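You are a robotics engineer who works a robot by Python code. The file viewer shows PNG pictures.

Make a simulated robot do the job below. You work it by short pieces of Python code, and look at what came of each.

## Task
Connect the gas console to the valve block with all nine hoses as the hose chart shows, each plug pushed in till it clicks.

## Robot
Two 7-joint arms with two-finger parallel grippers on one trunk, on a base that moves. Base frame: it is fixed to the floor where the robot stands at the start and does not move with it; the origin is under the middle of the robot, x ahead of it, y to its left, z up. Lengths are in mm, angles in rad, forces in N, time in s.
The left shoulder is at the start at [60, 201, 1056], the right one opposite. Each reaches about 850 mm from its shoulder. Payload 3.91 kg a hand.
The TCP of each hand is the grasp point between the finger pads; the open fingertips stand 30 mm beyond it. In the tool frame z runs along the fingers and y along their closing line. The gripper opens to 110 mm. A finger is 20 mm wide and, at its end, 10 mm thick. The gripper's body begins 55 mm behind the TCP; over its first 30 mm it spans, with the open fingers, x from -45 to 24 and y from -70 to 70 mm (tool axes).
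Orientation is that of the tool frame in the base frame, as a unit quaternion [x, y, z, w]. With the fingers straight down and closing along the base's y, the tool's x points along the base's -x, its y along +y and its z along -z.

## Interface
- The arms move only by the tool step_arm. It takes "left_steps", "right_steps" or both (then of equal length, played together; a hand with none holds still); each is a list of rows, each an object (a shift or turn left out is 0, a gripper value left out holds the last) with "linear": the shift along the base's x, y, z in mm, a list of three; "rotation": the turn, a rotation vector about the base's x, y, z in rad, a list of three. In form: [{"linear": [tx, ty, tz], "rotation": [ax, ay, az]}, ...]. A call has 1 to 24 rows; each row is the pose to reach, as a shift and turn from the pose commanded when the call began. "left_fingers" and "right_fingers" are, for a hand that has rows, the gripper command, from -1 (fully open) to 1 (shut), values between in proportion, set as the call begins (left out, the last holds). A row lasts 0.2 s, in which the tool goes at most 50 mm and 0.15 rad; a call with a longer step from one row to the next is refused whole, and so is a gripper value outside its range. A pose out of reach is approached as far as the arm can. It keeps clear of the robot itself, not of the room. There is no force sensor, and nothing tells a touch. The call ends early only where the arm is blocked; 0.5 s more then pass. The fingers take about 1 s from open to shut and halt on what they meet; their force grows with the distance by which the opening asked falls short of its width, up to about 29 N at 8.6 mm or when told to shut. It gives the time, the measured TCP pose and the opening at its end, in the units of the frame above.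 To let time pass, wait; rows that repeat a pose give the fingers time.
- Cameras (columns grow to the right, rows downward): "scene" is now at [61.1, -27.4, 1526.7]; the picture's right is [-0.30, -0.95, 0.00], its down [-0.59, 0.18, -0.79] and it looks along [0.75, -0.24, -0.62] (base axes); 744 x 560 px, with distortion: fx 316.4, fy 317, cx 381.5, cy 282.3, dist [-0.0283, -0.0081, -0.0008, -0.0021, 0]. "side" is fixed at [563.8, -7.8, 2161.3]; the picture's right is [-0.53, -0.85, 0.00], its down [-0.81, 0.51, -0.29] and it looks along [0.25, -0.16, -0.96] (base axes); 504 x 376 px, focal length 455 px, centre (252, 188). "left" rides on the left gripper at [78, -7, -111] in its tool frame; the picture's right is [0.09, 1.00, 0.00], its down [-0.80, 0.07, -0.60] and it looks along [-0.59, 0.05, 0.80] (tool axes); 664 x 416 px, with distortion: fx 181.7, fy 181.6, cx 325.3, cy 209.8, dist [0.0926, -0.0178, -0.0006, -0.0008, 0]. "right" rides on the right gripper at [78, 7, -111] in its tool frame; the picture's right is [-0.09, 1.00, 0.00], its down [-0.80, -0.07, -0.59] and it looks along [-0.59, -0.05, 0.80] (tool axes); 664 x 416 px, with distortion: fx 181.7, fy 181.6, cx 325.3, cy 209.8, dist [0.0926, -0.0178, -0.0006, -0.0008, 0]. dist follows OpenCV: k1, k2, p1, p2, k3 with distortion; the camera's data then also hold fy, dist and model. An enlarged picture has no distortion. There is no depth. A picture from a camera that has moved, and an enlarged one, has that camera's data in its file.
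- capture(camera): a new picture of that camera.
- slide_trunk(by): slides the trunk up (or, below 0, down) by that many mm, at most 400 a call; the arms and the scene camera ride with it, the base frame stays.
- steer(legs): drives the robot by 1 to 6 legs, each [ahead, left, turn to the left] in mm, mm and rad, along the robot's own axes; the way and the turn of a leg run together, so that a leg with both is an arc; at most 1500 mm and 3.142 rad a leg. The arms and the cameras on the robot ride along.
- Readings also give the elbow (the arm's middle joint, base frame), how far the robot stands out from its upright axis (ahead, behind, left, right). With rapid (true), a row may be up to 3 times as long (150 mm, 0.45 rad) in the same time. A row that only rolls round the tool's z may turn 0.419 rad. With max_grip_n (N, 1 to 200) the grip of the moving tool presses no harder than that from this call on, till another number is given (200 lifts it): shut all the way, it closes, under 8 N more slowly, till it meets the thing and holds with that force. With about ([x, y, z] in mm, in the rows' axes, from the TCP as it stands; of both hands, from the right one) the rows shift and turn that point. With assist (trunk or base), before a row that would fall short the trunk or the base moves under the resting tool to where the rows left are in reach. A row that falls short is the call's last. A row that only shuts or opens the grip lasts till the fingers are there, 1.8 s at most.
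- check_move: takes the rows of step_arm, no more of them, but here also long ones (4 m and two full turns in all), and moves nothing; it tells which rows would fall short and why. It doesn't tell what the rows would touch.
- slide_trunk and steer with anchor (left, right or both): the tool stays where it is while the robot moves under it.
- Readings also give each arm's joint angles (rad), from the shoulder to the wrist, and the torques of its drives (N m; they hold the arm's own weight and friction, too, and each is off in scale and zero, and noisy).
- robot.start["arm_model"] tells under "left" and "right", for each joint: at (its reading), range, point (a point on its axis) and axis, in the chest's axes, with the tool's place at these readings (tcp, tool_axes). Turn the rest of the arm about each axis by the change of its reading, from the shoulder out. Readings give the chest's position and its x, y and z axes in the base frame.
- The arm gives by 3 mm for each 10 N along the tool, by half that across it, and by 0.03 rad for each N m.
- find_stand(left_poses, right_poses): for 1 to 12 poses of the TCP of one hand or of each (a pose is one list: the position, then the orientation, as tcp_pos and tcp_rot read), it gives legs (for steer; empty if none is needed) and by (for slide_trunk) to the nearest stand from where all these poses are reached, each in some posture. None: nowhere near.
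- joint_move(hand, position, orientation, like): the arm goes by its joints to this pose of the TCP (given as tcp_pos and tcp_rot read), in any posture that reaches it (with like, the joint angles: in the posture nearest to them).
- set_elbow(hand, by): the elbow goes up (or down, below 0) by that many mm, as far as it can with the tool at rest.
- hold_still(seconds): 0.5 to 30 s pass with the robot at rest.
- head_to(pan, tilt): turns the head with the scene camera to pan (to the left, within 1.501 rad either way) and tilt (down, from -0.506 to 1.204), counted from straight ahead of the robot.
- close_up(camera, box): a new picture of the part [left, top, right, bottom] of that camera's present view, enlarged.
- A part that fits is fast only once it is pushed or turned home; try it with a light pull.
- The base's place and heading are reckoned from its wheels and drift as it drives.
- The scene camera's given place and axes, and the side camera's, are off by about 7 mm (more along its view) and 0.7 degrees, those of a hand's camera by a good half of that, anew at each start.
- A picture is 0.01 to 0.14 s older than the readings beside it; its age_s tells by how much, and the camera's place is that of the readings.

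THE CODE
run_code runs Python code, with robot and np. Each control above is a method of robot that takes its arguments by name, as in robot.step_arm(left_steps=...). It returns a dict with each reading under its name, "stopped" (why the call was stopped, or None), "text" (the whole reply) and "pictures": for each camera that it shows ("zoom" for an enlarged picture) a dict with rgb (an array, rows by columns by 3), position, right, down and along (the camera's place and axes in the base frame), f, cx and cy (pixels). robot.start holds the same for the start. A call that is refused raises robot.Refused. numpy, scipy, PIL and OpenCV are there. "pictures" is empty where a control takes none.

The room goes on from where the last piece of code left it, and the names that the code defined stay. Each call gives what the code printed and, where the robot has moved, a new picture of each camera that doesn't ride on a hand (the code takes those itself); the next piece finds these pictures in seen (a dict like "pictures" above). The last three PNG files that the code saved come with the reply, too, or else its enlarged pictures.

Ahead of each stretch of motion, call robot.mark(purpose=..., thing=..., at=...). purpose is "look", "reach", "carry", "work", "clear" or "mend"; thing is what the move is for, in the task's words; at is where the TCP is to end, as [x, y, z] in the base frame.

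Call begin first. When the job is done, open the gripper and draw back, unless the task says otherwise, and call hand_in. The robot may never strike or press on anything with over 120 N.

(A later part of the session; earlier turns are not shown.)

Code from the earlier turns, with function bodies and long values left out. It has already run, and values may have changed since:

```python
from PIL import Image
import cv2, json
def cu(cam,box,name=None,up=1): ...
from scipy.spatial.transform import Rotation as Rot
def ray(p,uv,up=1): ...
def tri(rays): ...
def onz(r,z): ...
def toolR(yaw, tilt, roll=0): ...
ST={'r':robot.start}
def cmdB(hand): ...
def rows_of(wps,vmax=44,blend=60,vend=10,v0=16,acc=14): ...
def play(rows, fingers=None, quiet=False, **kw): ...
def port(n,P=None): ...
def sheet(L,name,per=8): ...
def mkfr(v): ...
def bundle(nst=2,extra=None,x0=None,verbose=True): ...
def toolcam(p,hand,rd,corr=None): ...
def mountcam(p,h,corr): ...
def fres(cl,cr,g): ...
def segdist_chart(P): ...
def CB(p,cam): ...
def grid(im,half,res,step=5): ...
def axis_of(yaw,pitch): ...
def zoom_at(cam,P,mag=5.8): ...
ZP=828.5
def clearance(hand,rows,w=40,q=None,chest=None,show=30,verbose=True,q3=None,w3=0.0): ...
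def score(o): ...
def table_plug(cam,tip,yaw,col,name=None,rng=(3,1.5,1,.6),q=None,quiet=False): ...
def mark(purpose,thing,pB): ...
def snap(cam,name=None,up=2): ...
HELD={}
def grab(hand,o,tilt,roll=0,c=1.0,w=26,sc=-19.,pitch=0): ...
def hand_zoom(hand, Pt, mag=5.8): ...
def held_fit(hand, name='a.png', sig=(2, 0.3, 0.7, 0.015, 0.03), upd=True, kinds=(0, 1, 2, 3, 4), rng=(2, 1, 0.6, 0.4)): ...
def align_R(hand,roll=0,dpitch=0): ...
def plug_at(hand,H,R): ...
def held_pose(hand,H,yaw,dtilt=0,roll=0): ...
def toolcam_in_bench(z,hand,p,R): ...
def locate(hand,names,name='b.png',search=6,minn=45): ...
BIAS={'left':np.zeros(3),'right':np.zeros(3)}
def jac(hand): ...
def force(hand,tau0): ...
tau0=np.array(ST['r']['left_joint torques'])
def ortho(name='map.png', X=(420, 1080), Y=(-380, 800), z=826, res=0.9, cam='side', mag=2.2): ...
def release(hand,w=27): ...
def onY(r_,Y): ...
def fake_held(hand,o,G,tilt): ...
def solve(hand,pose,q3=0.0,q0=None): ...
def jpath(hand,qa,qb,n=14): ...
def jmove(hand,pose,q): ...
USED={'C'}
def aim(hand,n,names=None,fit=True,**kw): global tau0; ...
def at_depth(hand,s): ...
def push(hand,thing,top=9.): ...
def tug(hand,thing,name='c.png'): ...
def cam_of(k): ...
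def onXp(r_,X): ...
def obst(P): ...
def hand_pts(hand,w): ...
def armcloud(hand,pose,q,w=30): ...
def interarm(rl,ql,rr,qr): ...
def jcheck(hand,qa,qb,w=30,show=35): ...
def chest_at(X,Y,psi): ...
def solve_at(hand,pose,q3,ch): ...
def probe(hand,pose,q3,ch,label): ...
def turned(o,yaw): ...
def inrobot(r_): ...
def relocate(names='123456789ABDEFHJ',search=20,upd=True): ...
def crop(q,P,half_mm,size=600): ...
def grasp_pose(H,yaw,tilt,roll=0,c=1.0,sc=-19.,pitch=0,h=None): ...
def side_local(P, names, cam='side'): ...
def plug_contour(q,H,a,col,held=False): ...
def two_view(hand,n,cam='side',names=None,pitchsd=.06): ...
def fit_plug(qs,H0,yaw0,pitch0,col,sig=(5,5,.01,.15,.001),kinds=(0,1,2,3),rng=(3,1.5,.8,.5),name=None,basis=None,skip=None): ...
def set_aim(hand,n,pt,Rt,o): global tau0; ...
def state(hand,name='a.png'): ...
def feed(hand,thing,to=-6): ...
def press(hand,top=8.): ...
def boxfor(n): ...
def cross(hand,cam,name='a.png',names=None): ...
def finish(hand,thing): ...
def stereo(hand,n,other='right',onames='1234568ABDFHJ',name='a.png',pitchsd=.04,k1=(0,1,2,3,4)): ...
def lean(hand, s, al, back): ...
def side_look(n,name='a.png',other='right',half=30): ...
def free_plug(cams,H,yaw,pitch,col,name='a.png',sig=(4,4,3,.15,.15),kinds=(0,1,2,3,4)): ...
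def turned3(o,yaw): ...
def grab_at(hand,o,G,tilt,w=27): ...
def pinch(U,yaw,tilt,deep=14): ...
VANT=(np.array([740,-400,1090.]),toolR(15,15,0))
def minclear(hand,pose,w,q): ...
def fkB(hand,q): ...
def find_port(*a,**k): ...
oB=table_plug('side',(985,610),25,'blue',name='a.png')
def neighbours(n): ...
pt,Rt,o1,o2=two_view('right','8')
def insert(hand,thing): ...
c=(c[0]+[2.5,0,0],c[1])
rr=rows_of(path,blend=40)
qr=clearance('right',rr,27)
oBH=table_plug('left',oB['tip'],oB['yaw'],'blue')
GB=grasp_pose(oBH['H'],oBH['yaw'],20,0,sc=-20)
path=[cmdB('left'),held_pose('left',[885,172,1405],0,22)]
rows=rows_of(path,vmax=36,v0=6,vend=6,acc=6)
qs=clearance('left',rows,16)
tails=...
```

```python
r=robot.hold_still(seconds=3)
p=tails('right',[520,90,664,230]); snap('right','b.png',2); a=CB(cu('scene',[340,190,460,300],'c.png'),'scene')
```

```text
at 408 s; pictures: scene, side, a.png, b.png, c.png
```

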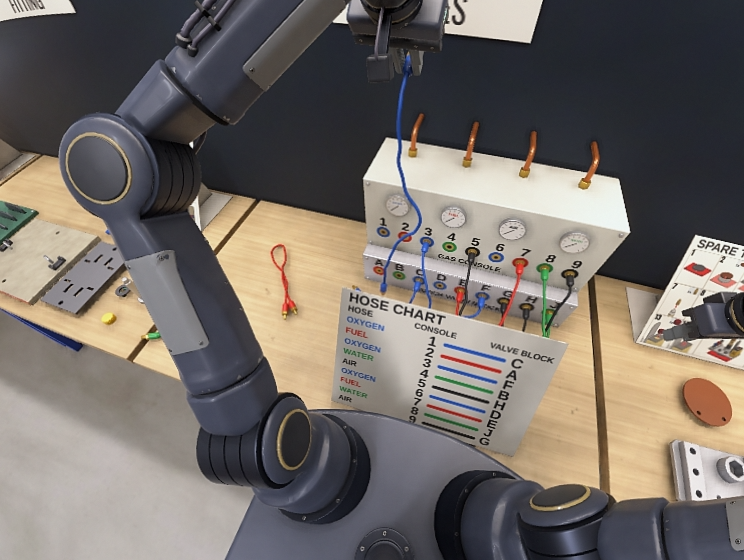

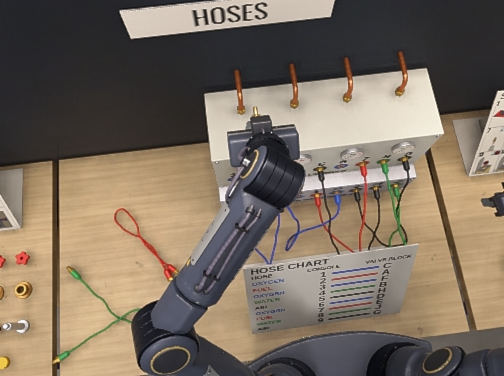

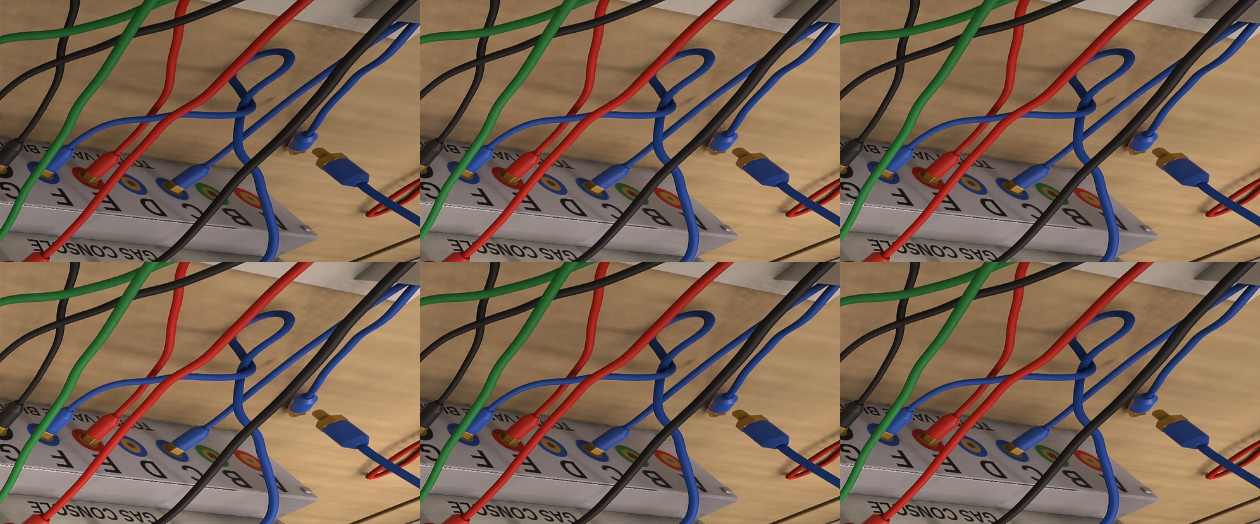

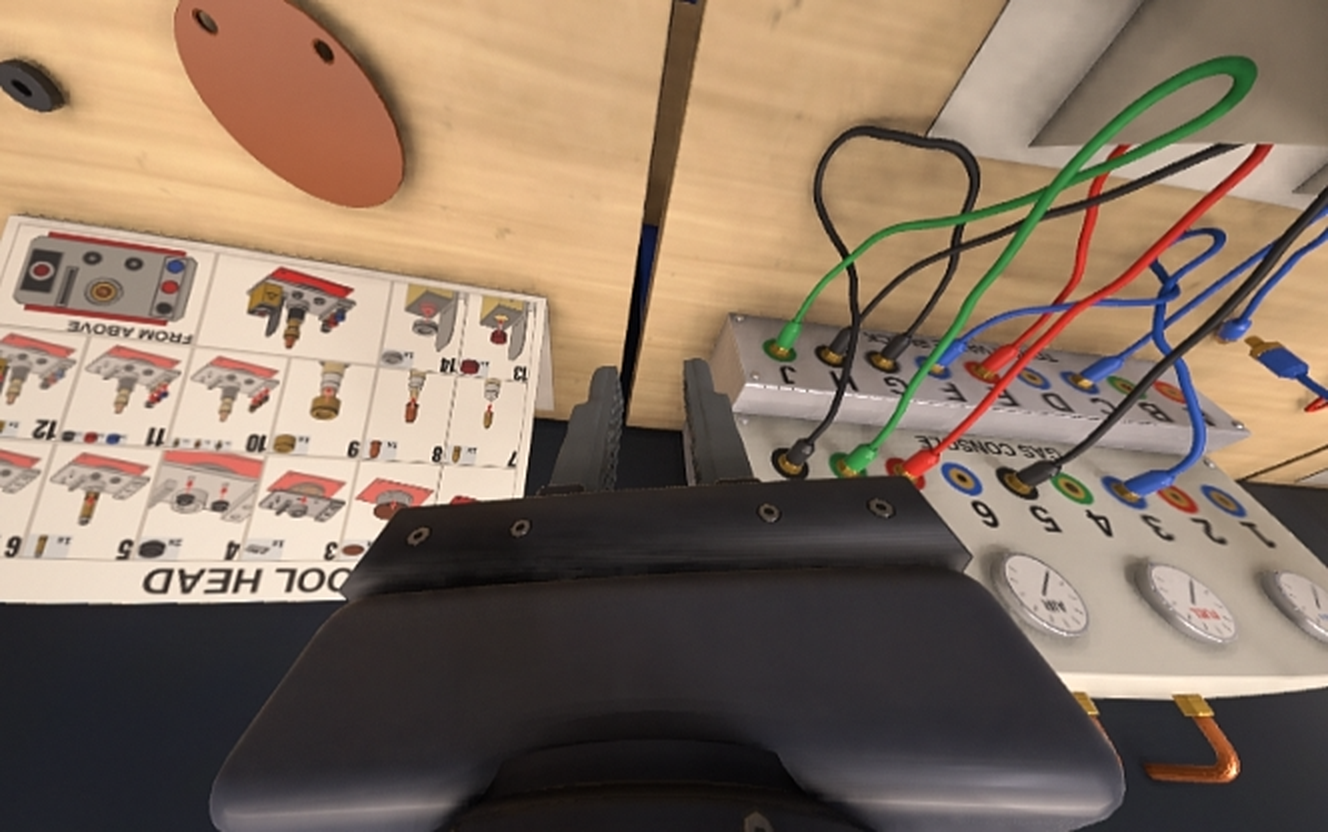

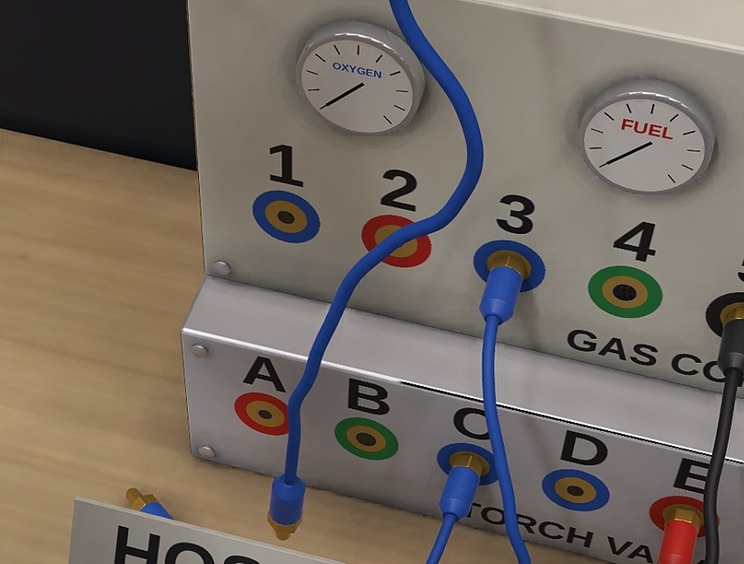

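```python
full=CB(robot.capture(camera='right')['pictures']['right'],'right')
tp=tri([ray(a,(283,535)),ray(full,(626,170))]); print(tp)
dx,dy=np.clip(788-tp[0][0],-20,20),np.clip(190-tp[0][1],-30,30); print(dx,dy)
P=plug_at('left',port('D')-[25,0,0]-BIAS['left'],align_R('left',0))
path=[cmdB('left'),held_pose('left',[885+dx,172+dy,1335],0,20),held_pose('left',[878,95,1230],0,10),held_pose('left',[852,45,1090],0,-6),held_pose('left',[840,44,1000],0,-8),held_pose('left',[834,48,915],0,-2),P]
rows=rows_of(path,vmax=34,v0=8,vend=6,acc=7,blend=40); qs=clearance('left',rows,16)
play({'left':rows}); snap('right','b.png',2); snap('left','a.png',1.5)
```

```text
(array([781.7, 190.1, 889.6]), [1.12653878030737, 1.1265387803075606])
6.322068957124202 -0.08660590011717773
20 rows; {'fing-E': (30, 18), 'cam-chart': (25, 14), 'fore-chart': (28, 19)} | q_end [ 0.21  1.22  0.81  1.75 -1.76  1.08  1.51] elbow [ 670.1  326.1 1229. ] min|q6| 1.08 max dq 0.11
left t 412.2 tcpB [803.2  50.8 903.2] err [-3.4 -0.7 -0.5] roterr(mrad) [ 3.3  0.9 -4.5] w 15.6 q [ 0.2   1.22  0.81  1.76 -1.76  1.08  1.52] elbowB [ 669.   326.2 1228.3] chest z 1142.2
at 412 s; pictures: scene, side, b.png, a.png
```

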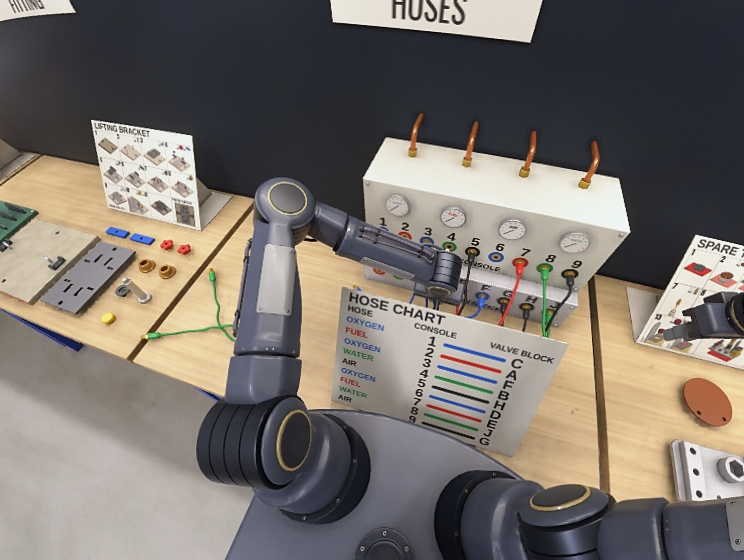

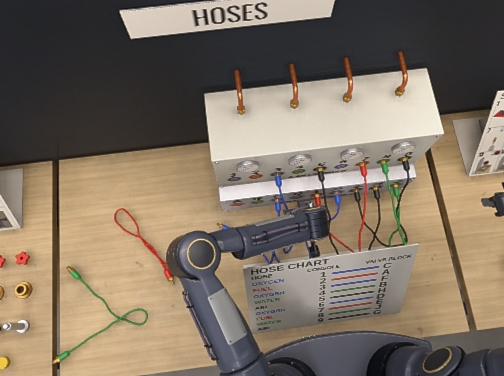

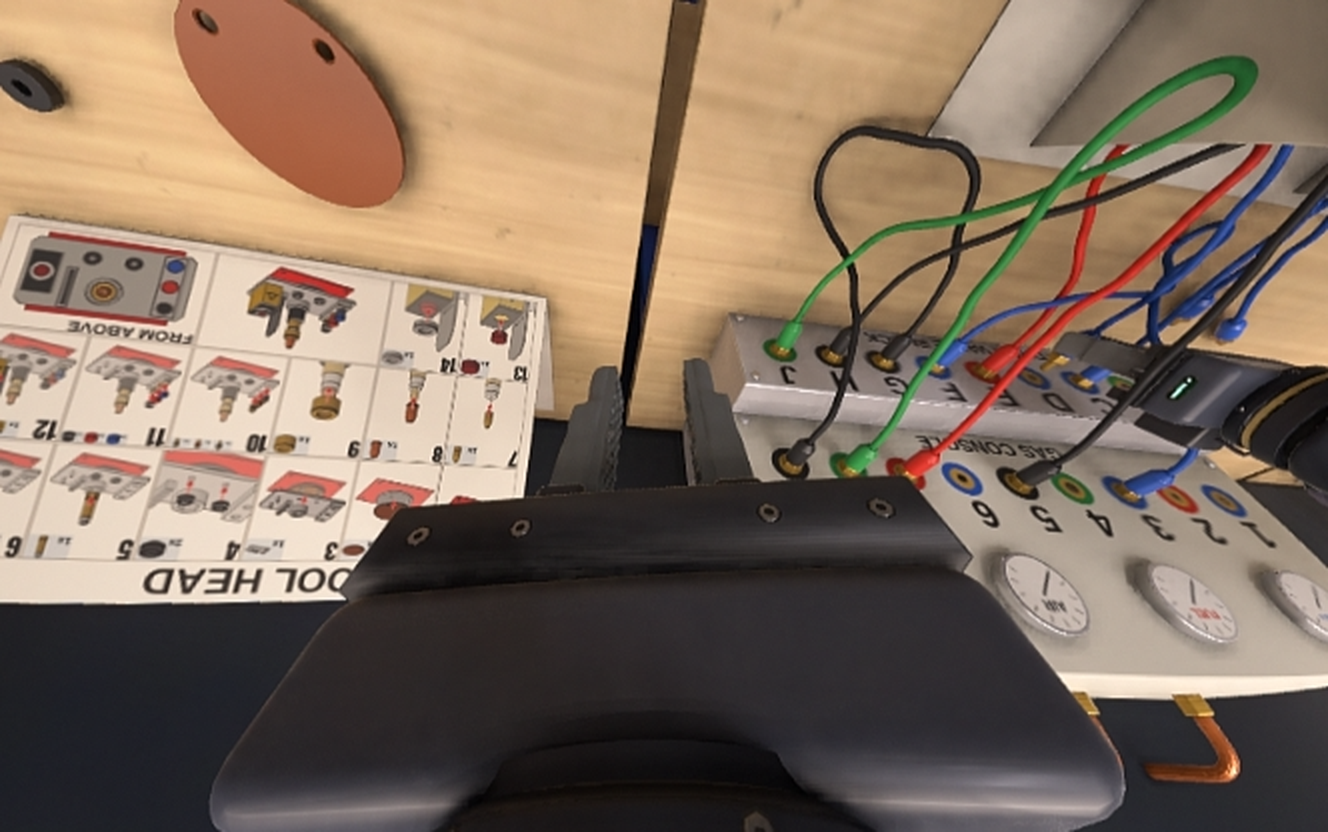

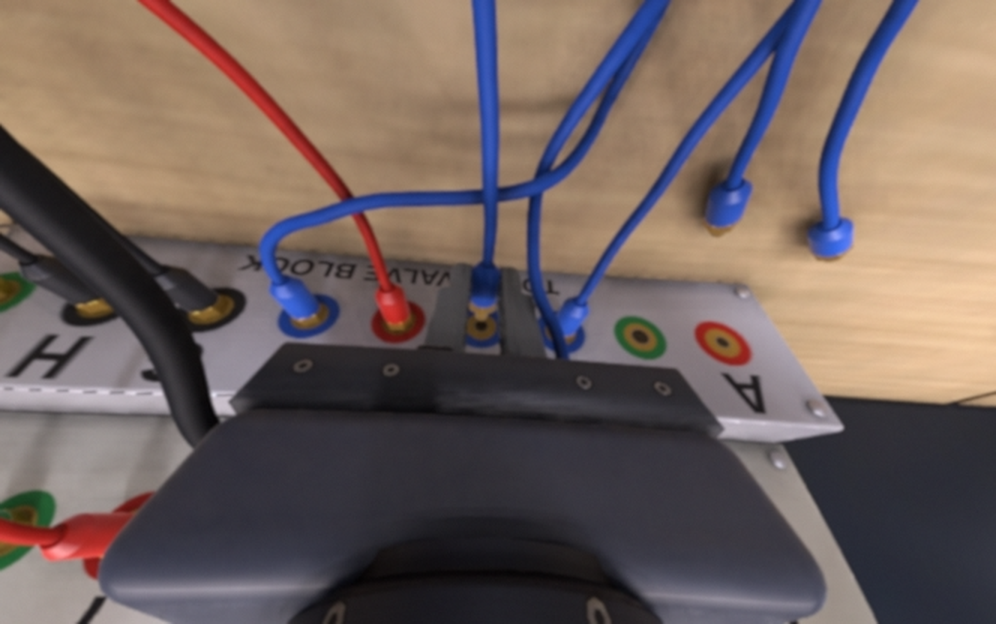

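```python
z=zoom_at('side',np.array([850,90,960.]),5.8); Image.fromarray(z['rgb']).save('b.png')
held_fit('left',None,sig=(2,.3,.7,.015,.05))
pt,Rt,o=stereo('left','D',onames='1246ABD')
z=zoom_at('right',np.array([840,90,960.]),4); Image.fromarray(z['rgb']).save('c.png')
```

```text
held: dH [ 0.9 -0.   0. ] dtip [0.9 0.1 0.1] yaw 0.3 pitch 0.0 [{0: (11, 0.06), 1: (2, -0.25), 2: (19, -0.04), 3: (12, -0.0), 4: (9, -0.01)}]
locate [('A', 144, 0.2), ('B', 144, 0.3), ('D', 87, 0.7), ('C', 57, 0.2), ('E', 104, 0.3), ('F', 110, 0.2), ('G', 97, 0.2)] true-cmd [-3.2  0.   0.1  4.7 -0.  -4.6] sd [0.1 0.1 0.3 0.7 6.  1. ]
locate [('1', 144, 0.2), ('2', 114, 0.2), ('4', 133, 0.1), ('6', 144, 0.1), ('B', 75, 0.0), ('D', 118, 0.2)] true-cmd [-1.8 -1.  -0.2 -4.8  1.  -1.2] sd [1.3 0.9 1.  1.3 2.6 1.8]
own ring shift px [-0.   0.1] 117
before [-12.6  -0.7   0.2] stereo: tip [-11.7  -0.6  -0.3] yaw -0.0 pitch 0.6 [{0: (12, 0.08), 1: (2, -0.28), 2: (19, -0.05), 3: (12, 0.02), 4: (9, -0.04)}, {0: (0, -0.52), 3: (13, -0.02)}]
at 412 s; pictures: b.png, a.png, c.png
```

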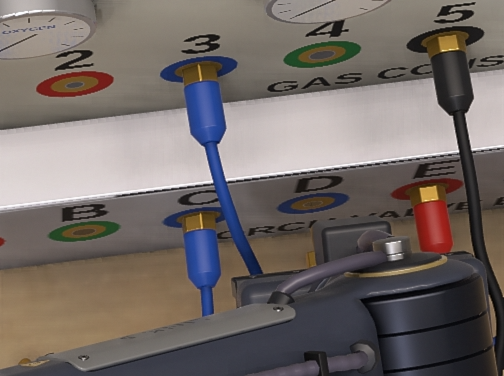

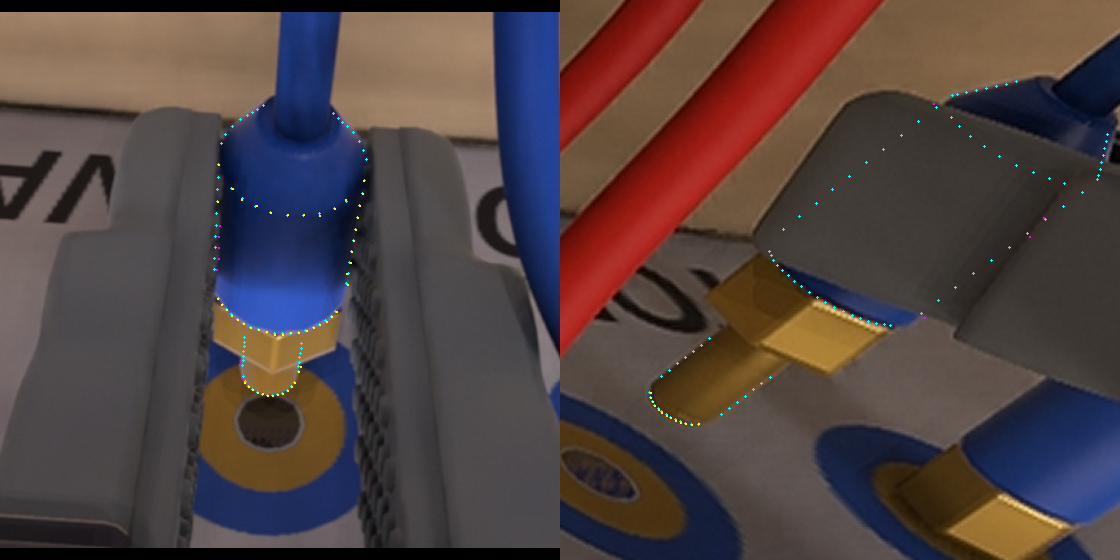

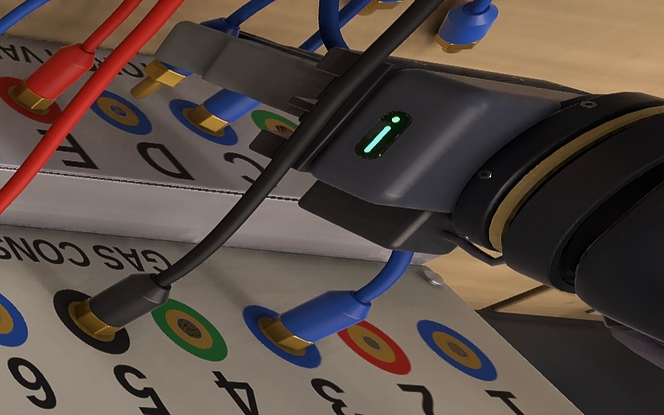

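```python
set_aim('left','D',pt,Rt,o)
mark('work','push blue plug into port D',at_depth('left',0)[0])
play({'left':[at_depth('left',s) for s in (-23,-19,-16.5)]},quiet=True)
print('F',force('left',tau0))
aim('left','D',fit=False)
```

```text
F [ 1.9 -0.3 -0.2]
locate [('A', 144, 0.2), ('B', 144, 0.3), ('D', 70, 1.8), ('C', 60, 0.4), ('E', 105, 0.5), ('F', 111, 0.1), ('G', 113, 0.2)] true-cmd [-2.7  0.6  0.4  2.8 -0.  -4.5] sd [0.1 0.1 0.2 0.7 6.  0.9]
tip-port [-2.   0.6  0.3] axis [1.0, 0.0, 0.0]
at 413 s; pictures: scene, side, b.png
```

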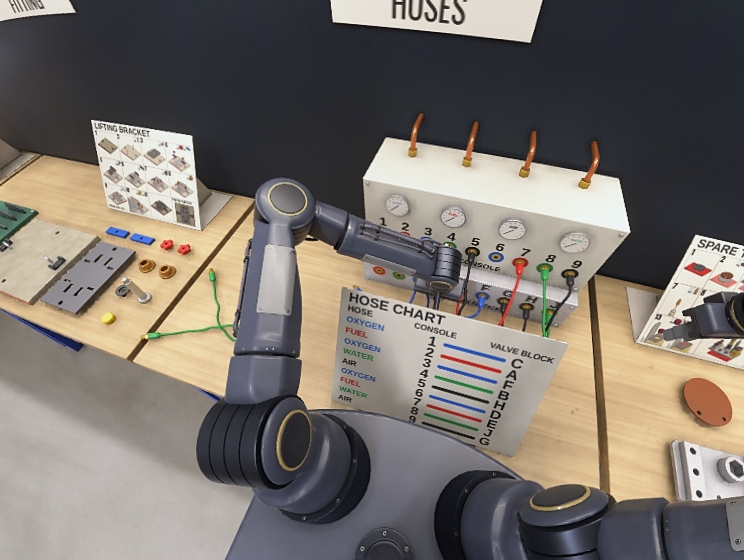

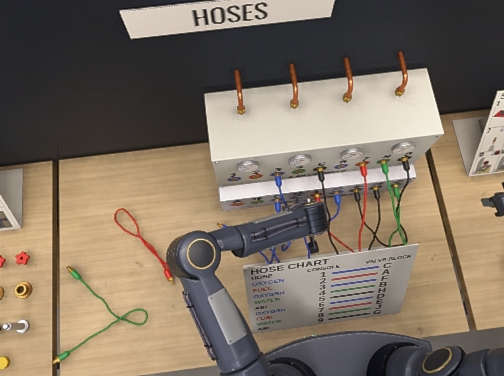

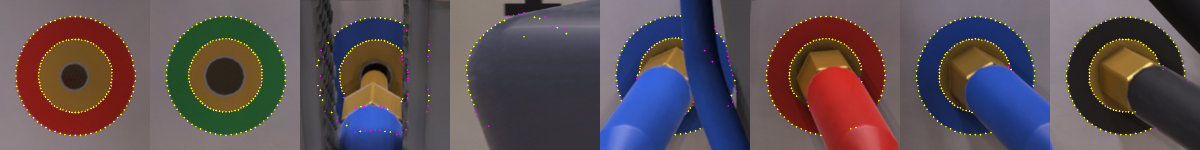

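```python
import inspect
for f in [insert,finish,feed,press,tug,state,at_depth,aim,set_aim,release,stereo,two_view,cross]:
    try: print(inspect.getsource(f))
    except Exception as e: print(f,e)
print(USED, cmdB('left') if callable(cmdB) else cmdB)
```

```text
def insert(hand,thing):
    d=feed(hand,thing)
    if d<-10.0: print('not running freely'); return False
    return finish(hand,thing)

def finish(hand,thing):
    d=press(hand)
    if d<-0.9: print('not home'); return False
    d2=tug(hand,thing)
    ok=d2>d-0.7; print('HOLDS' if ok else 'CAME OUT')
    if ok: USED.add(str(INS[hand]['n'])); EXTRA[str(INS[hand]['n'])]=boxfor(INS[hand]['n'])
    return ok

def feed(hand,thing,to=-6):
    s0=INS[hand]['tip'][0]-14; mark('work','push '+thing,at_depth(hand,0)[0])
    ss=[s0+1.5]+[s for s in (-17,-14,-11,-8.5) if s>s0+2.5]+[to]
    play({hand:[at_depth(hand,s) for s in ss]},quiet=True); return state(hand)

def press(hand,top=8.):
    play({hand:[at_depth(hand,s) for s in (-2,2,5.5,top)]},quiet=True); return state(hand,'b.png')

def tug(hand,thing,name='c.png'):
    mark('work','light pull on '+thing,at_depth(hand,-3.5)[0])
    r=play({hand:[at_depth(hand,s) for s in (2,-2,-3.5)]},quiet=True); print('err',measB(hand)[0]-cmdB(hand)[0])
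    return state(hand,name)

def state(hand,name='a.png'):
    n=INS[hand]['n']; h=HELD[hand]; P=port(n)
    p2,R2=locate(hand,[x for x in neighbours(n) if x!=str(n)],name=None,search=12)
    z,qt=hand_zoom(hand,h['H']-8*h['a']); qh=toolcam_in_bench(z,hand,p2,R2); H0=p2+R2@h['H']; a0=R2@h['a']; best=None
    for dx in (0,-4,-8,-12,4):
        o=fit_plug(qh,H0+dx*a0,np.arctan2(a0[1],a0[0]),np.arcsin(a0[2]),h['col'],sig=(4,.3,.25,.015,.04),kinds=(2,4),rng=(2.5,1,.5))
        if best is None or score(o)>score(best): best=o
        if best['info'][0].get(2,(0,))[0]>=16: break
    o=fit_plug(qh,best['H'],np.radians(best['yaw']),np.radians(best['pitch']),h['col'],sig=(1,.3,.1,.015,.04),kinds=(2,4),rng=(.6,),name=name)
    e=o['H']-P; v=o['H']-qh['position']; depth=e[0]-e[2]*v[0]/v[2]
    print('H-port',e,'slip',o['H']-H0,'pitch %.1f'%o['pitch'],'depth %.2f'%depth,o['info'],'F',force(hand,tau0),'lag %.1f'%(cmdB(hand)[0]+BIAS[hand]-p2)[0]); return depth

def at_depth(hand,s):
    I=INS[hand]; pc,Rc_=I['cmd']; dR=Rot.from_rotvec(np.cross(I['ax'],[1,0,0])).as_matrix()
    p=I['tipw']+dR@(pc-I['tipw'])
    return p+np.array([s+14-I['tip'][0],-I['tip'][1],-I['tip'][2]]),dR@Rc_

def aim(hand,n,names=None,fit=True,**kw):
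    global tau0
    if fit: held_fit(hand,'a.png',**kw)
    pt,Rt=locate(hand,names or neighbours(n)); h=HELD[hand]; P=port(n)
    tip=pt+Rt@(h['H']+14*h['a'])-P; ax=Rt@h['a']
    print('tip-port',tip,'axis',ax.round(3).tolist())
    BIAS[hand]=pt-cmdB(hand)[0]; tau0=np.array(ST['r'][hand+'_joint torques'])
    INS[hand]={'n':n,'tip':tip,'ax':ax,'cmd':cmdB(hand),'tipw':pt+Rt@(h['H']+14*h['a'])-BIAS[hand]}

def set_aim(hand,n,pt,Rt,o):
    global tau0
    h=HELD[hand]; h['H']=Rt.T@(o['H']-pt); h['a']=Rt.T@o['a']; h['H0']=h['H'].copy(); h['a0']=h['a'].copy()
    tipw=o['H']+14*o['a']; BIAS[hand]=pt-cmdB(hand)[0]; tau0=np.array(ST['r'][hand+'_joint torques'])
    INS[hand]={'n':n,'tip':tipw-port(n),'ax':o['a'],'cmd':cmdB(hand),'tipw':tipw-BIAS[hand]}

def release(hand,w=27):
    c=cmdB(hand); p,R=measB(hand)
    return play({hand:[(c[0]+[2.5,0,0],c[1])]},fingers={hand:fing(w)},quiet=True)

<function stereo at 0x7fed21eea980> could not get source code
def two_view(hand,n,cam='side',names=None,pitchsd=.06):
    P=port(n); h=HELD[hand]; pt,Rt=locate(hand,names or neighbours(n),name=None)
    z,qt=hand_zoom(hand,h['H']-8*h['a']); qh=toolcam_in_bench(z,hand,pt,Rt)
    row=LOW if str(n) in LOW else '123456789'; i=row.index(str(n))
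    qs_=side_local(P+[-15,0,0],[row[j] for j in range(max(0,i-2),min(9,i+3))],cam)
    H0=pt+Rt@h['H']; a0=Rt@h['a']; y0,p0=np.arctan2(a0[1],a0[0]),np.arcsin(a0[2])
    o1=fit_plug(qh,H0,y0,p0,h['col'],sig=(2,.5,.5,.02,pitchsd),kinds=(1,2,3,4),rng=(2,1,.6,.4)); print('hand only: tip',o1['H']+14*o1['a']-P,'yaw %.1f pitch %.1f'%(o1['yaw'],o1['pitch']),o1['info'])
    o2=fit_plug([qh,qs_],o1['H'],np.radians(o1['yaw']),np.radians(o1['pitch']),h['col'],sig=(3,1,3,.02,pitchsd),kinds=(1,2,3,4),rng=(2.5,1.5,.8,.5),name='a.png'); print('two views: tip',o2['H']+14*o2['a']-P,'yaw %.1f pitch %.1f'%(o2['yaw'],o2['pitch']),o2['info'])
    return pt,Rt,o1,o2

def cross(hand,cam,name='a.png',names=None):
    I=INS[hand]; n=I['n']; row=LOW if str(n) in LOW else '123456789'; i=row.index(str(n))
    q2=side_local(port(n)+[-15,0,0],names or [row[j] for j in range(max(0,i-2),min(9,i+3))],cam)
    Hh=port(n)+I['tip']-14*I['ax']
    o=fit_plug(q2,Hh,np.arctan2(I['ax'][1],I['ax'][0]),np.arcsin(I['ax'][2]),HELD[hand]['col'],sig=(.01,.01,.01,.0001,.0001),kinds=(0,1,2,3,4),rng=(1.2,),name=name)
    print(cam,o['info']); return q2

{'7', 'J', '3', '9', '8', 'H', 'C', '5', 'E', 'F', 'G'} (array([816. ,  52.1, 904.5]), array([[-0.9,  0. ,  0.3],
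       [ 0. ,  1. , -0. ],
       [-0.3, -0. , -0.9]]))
at 413 s; pictures: none, as the robot has not moved
```

```python
ok=insert('left','blue plug into port D'); print(ok)
```

```text
locate [('A', 144, 0.1), ('B', 144, 0.2), ('1', 46, 0.7), ('C', 74, 0.1), ('E', 104, 0.3), ('F', 112, 0.1), ('G', 113, 0.2)] true-cmd [-4.6  0.7  0.6  2.8  1.9 -3.2] sd [0.1 0.1 0.1 0.6 4.1 0.8]
H-port [-7.8  0.2  0.2] slip [0.1 0.  0. ] pitch 0.2 depth -7.49 [{2: (19, -0.03), 4: (9, -0.0)}] F [ 4.2 -0.1  1.3] lag 1.9
locate [('A', 144, 0.2), ('B', 144, 0.4), ('1', 79, 0.7), ('C', 94, 0.6), ('E', 106, 0.4), ('F', 111, 0.0), ('G', 111, 0.4)] true-cmd [-10.7   0.6   0.8   3.7  11.2  -0.5] sd [0.1 0.1 0.1 0.6 2.4 0.8]
H-port [0.2 0.1 0.2] slip [ 0.2 -0.   0. ] pitch -0.1 depth 0.54 [{2: (19, -0.04), 4: (7, -0.02)}] F [18.4 -0.2  3.2] lag 7.7
err [2.2 1.6 0. ]
locate [('A', 144, 0.1), ('B', 144, 0.1), ('1', 75, 0.2), ('C', 95, 0.2), ('E', 101, 0.1), ('F', 112, 0.0), ('G', 111, 0.1)] true-cmd [ 0.8  0.7  0.5  2.  -0.9 -2.4] sd [0.1 0.1 0.1 0.6 2.4 0.7]
H-port [0.1 0.2 0.2] slip [0.1 0.  0. ] pitch 0.3 depth 0.33 [{2: (19, -0.03), 4: (8, 0.01)}] F [-5.7  0.7  3. ] lag -3.5
HOLDS
True
at 416 s; pictures: scene, side, a.png, b.png, c.png
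```

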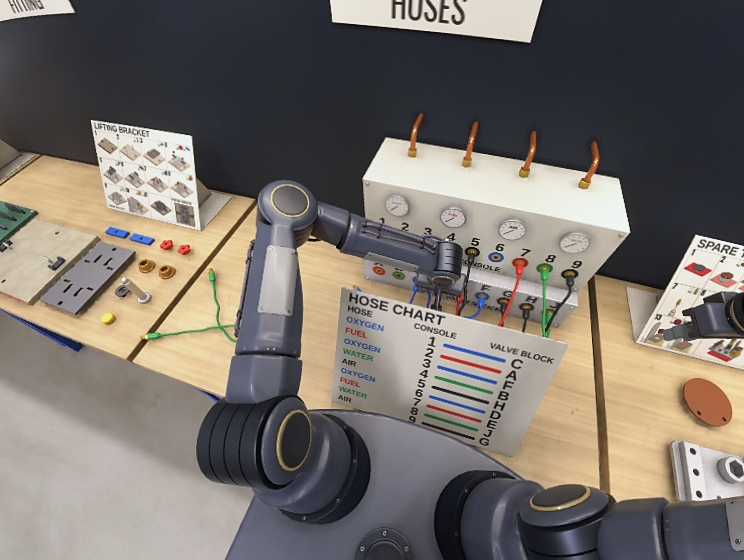

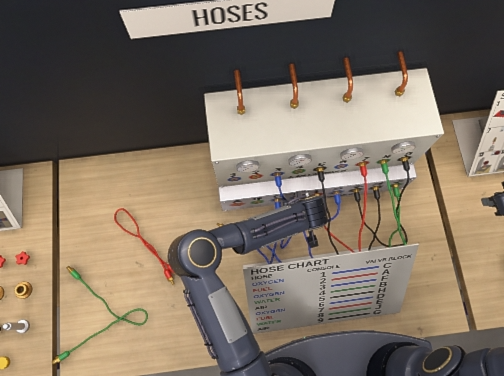

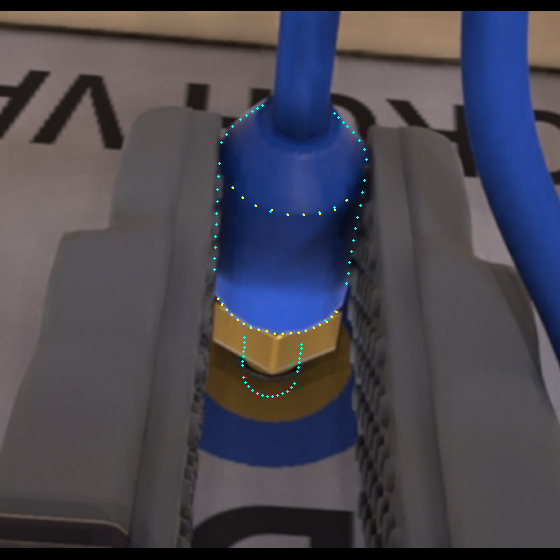

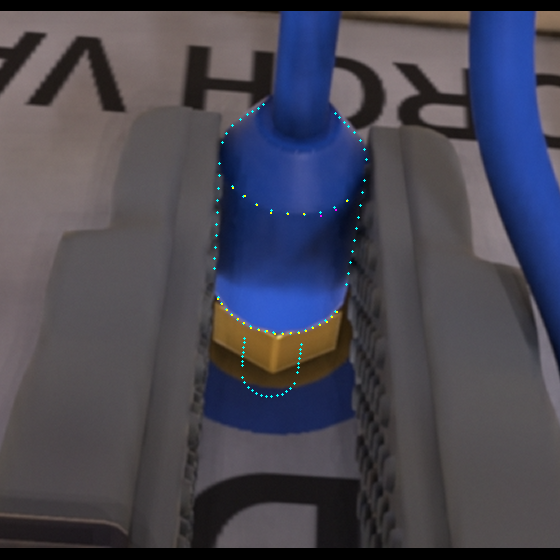

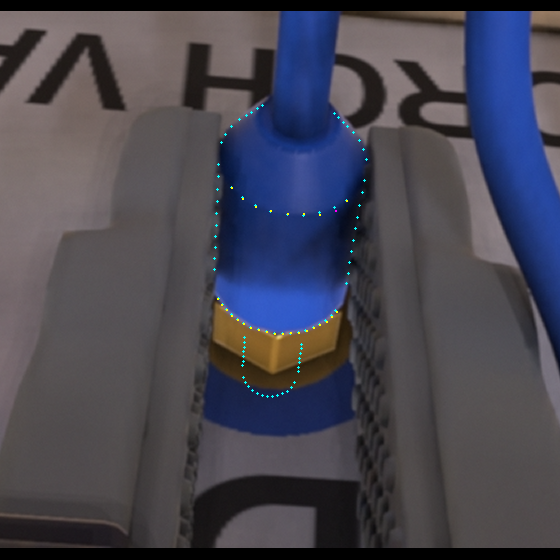

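```python
snap('left','a.png'); snap('right','b.png')
```

```text
at 416 s; pictures: a.png, b.png
```

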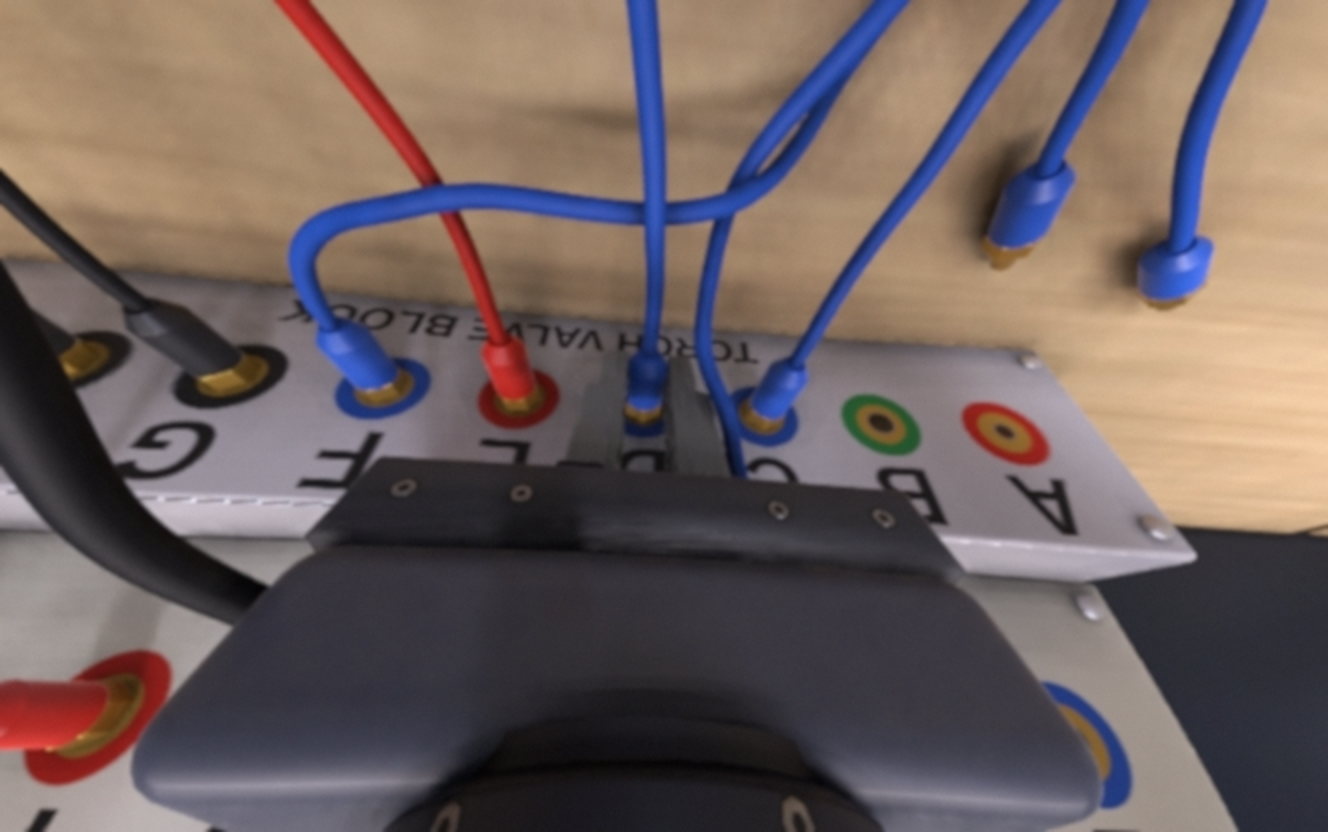

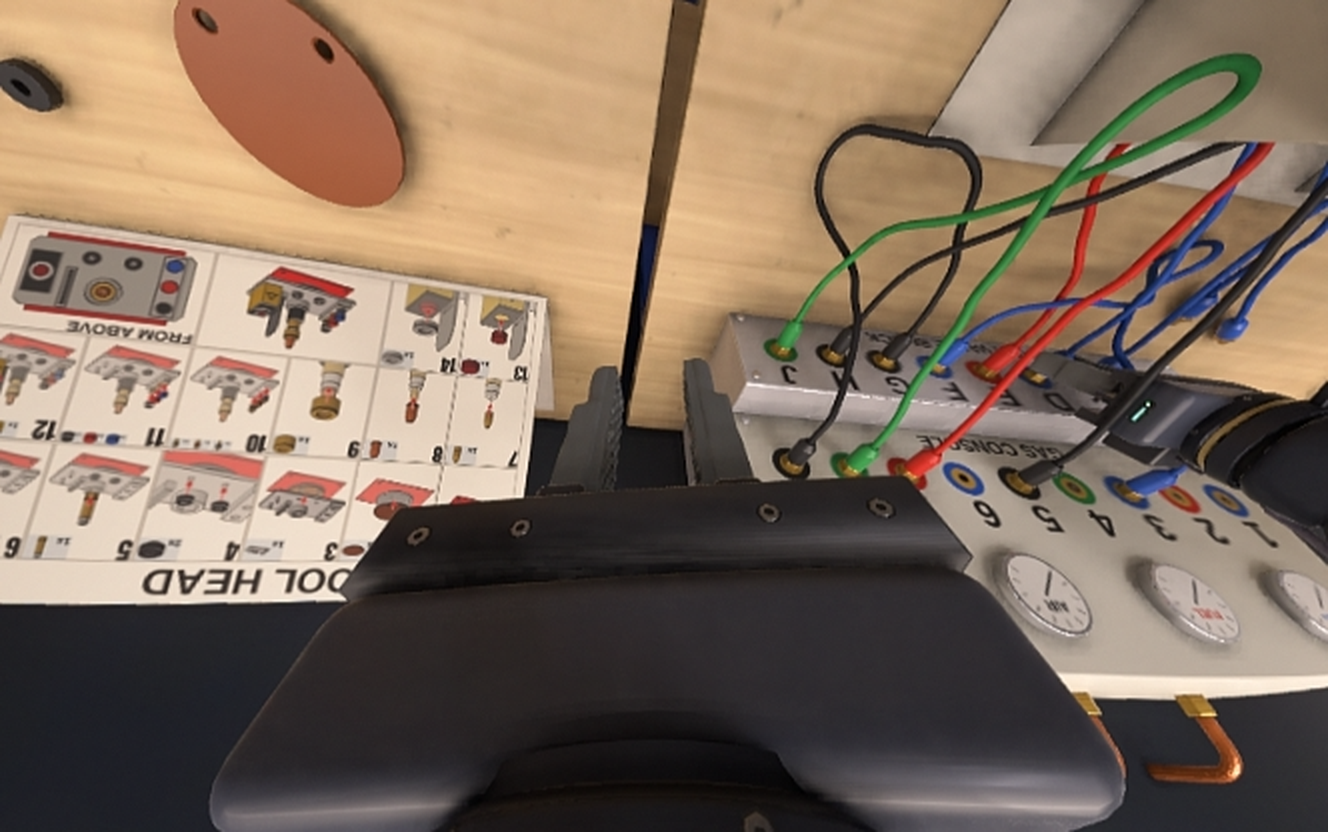

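```python
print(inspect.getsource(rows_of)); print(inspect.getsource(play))
qL=CB(robot.capture(camera='left')['pictures']['left'],'left'); qR=CB(robot.capture(camera='right')['pictures']['right'],'right')
print(onz(qL,[1003/2,262/2],ZP), onz(qL,[1050/2,168/2],ZP), onz(qL,[1165/2,300/2],ZP), onz(qL,[1185/2,245/2],ZP))
print(onz(qR,[1183/2,314/2],ZP), onz(qR,[1215/2,297/2],ZP), onz(qR,[1225/2,337/2],ZP))
Image.fromarray(cu('left',[470,50,640,170])['rgb']).save('a.png')
Image.fromarray(cu('right',[550,100,664,190])['rgb']).save('b.png')
```

```text
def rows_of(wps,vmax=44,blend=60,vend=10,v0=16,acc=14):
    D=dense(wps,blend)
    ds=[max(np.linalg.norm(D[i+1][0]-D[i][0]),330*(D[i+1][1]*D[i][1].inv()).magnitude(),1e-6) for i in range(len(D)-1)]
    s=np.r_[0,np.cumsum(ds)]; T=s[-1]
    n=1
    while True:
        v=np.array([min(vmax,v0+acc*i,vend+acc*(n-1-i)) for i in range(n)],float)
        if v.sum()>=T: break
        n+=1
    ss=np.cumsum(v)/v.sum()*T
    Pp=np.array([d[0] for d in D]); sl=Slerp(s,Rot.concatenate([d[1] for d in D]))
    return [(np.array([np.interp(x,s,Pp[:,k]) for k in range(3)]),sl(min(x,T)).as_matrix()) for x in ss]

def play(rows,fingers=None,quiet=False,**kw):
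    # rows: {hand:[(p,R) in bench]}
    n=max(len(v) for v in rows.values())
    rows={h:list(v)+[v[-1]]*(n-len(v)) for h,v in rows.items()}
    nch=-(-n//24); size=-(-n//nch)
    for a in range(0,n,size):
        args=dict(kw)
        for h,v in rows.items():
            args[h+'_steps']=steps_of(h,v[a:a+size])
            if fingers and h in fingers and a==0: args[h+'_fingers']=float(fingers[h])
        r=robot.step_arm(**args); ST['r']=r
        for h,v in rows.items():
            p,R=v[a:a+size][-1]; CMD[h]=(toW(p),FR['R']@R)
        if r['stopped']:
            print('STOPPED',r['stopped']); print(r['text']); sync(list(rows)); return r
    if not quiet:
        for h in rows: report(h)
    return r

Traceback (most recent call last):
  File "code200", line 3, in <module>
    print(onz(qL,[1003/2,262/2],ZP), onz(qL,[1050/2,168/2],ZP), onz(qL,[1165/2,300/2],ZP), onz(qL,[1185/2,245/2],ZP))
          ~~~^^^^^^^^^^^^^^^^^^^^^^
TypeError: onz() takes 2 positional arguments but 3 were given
at 416 s; pictures: none, as the robot has not moved
```

```python
Image.fromarray(cu('left',[470,50,640,170])['rgb']).save('a.png')
Image.fromarray(cu('right',[550,100,664,190])['rgb']).save('b.png')
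```

```text
at 416 s; pictures: a.png, b.png
```

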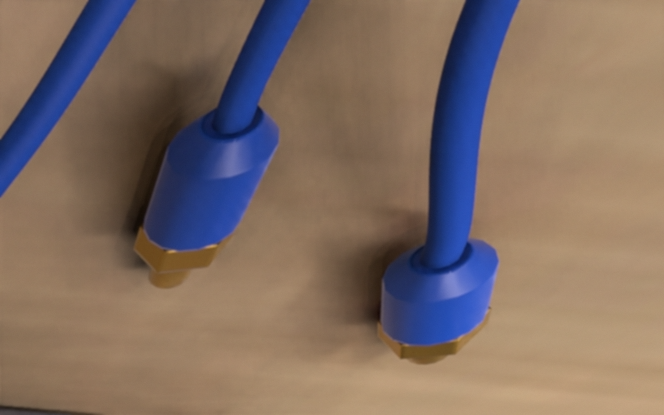

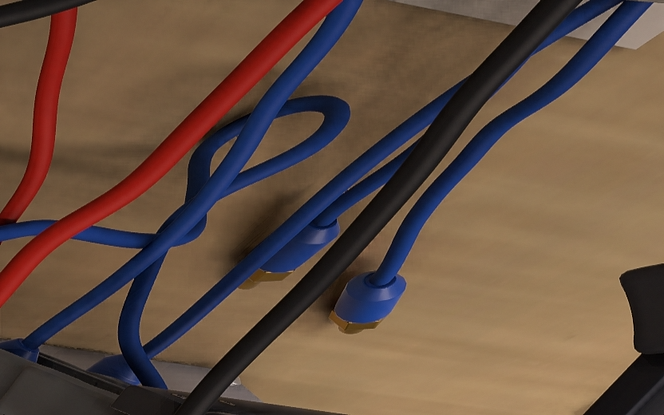

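```python
for uv in ([1003,262],[1050,168],[1165,300],[1185,245]): print(onz(ray(qL,uv,2),ZP))
for uv in ([1183,314],[1215,297],[1225,337]): print(onz(ray(qR,uv,2),ZP))
zl=CB(cu('left',[470,50,640,170]),'left'); zr=CB(cu('right',[550,100,664,190]),'right')
print(tri([ray(zl,(235,125)),ray(zr,(323,222))]), tri([ray(zl,(166,284)),ray(zr,(243,285))]), tri([ray(zl,(445,258)),ray(zr,(383,282))]))
```

```text
[806.3 201.4 828.5]
[772.5 186.2 828.5]
[819.1 285.1 828.5]
[794.7 262.3 828.5]
[796.3 200.9 828.5]
[774.4 206.9 828.5]
[815.5 287.6 828.5]
(array([767.7, 172.6, 843.8]), [0.23172411249398933, 0.2317241124939618]) (array([806.9, 199.2, 832. ]), [0.031880342070511325, 0.03188034207057961]) (array([786.8, 236. , 846.9]), [0.5227974258496009, 0.5227974258492538])
at 416 s; pictures: 1650_zoom.png, 1651_zoom.png
```

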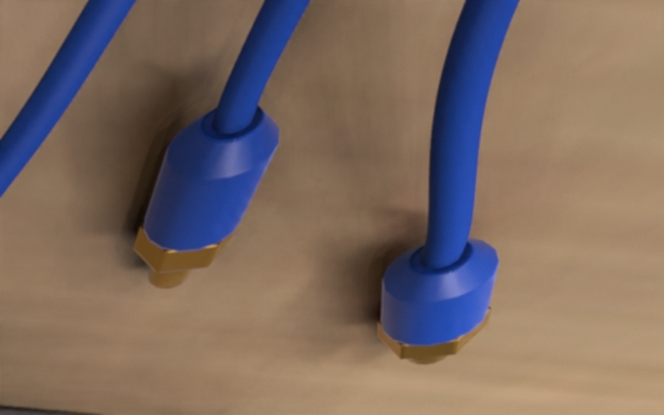

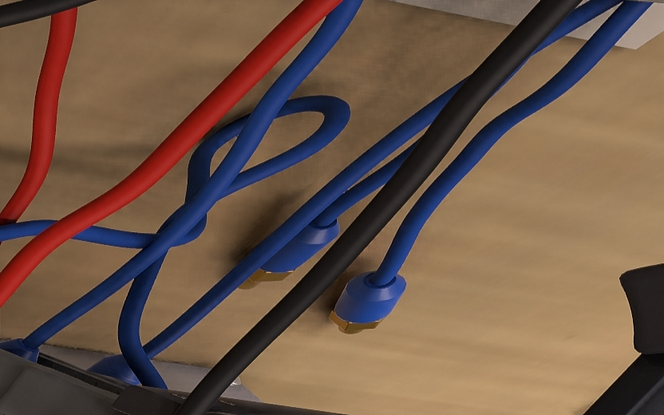

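```python
o=free_plug(['left'],np.array([795,193,834.]),36,-14,'blue',sig=(6,6,4,.2,.2))
qv1=zoom_at('left',o['H']-8*o['a'])
q0=np.array(ST['r']['left_joint angles']); print(q0, HELD['left'])
hsave=dict(HELD['left'])
for th in (26,28,30,32,34):
    G=grasp_pose(port(6),0,th,0,sc=-20,h=8)
    for roll in (0,-10,-18,-26):
        Rr=Rot.from_euler('x',roll,degrees=True).as_matrix(); pose=(port(6)+Rr@(G[0]-port(6)),Rr@G[1])
        a,q=minclear('left',pose,17,q0); b,_=minclear('left',(pose[0]-[24,0,0],pose[1]),17,q0)
        print(th,roll,a,b[:2],'q6 %.2f q4 %.2f'%(q[5],q[3]))
```

```text
['left'] H [796.3 194.  831.8] tip [807.4 201.8 828.3] yaw 35.4 pitch -14.6 [{0: (20, 0.0), 1: (4, -0.08), 2: (19, 0.0), 3: (13, 0.0), 4: (5, -0.02)}]
[ 0.2  1.2  0.8  1.7 -1.7  1.1  1.4] {'H': array([-20.3,   0.1,  34. ]), 'a': array([-0.9,  0. ,  0.3]), 'col': 'blue', 'tilt': 20, 'H0': array([-20.3,   0.1,  34. ]), 'a0': array([-0.9,  0. ,  0.3])}
26 0 [(2, 'body-gauge'), (8, 'fing-console'), (14, 'body-console')] [(26, 'body-gauge'), (30, 'fing-5')] q6 1.26 q4 1.32
26 -10 [(2, 'body-gauge'), (8, 'fing-console'), (14, 'body-console')] [(26, 'body-gauge'), (29, 'fing-5')] q6 1.12 q4 1.42
26 -18 [(2, 'body-gauge'), (8, 'fing-console'), (14, 'body-console')] [(26, 'body-gauge'), (26, 'fing-5')] q6 0.99 q4 1.48
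26 -26 [(8, 'body-gauge'), (8, 'fing-console'), (14, 'body-console')] [(24, 'fing-5'), (27, 'body-gauge')] q6 0.85 q4 1.54
28 0 [(5, 'body-gauge'), (8, 'fing-console'), (17, 'body-console')] [(29, 'body-gauge'), (30, 'fing-5')] q6 1.25 q4 1.35
28 -10 [(5, 'body-gauge'), (8, 'fing-console'), (17, 'body-console')] [(29, 'body-gauge'), (29, 'fing-5')] q6 1.10 q4 1.44
28 -18 [(5, 'body-gauge'), (8, 'fing-console'), (17, 'body-console')] [(26, 'fing-5'), (29, 'body-gauge')] q6 0.98 q4 1.51
28 -26 [(8, 'fing-console'), (9, 'body-gauge'), (17, 'body-console')] [(24, 'fing-5'), (30, 'body-gauge')] q6 0.85 q4 1.57
30 0 [(7, 'body-gauge'), (7, 'fing-console'), (19, 'body-console')] [(30, 'fing-5'), (30, 'fing-7')] q6 1.23 q4 1.38
30 -10 [(7, 'body-gauge'), (7, 'fing-console'), (19, 'body-console')] [(29, 'fing-5'), (31, 'body-gauge')] q6 1.09 q4 1.47
30 -18 [(7, 'body-gauge'), (7, 'fing-console'), (19, 'body-console')] [(26, 'fing-5'), (31, 'body-gauge')] q6 0.96 q4 1.53
30 -26 [(7, 'fing-console'), (11, 'body-gauge'), (19, 'body-console')] [(24, 'fing-5'), (31, 'fing-console')] q6 0.85 q4 1.59
32 0 [(7, 'fing-console'), (10, 'body-gauge'), (22, 'body-console')] [(30, 'fing-5'), (30, 'fing-7')] q6 1.22 q4 1.40
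32 -10 [(7, 'fing-console'), (10, 'body-gauge'), (22, 'body-console')] [(29, 'fing-5'), (31, 'fing-7')] q6 1.08 q4 1.49
32 -18 [(7, 'fing-console'), (10, 'body-gauge'), (22, 'body-console')] [(27, 'fing-5'), (31, 'fing-7')] q6 0.96 q4 1.56
32 -26 [(7, 'fing-console'), (13, 'body-gauge'), (22, 'body-console')] [(24, 'fing-5'), (31, 'fing-7')] q6 0.83 q4 1.61
34 0 [(7, 'fing-console'), (13, 'body-gauge'), (25, 'body-console')] [(30, 'fing-5'), (30, 'fing-7')] q6 1.21 q4 1.43
34 -10 [(7, 'fing-console'), (13, 'body-gauge'), (25, 'body-console')] [(29, 'fing-5'), (31, 'fing-7')] q6 1.08 q4 1.52
34 -18 [(7, 'fing-console'), (13, 'body-gauge'), (25, 'body-console')] [(27, 'fing-5'), (31, 'fing-7')] q6 0.96 q4 1.58
34 -26 [(7, 'fing-console'), (15, 'body-gauge'), (22, 'fing-5')] [(24, 'fing-5'), (31, 'fing-7')] q6 0.83 q4 1.64
at 416 s; pictures: a.png
```

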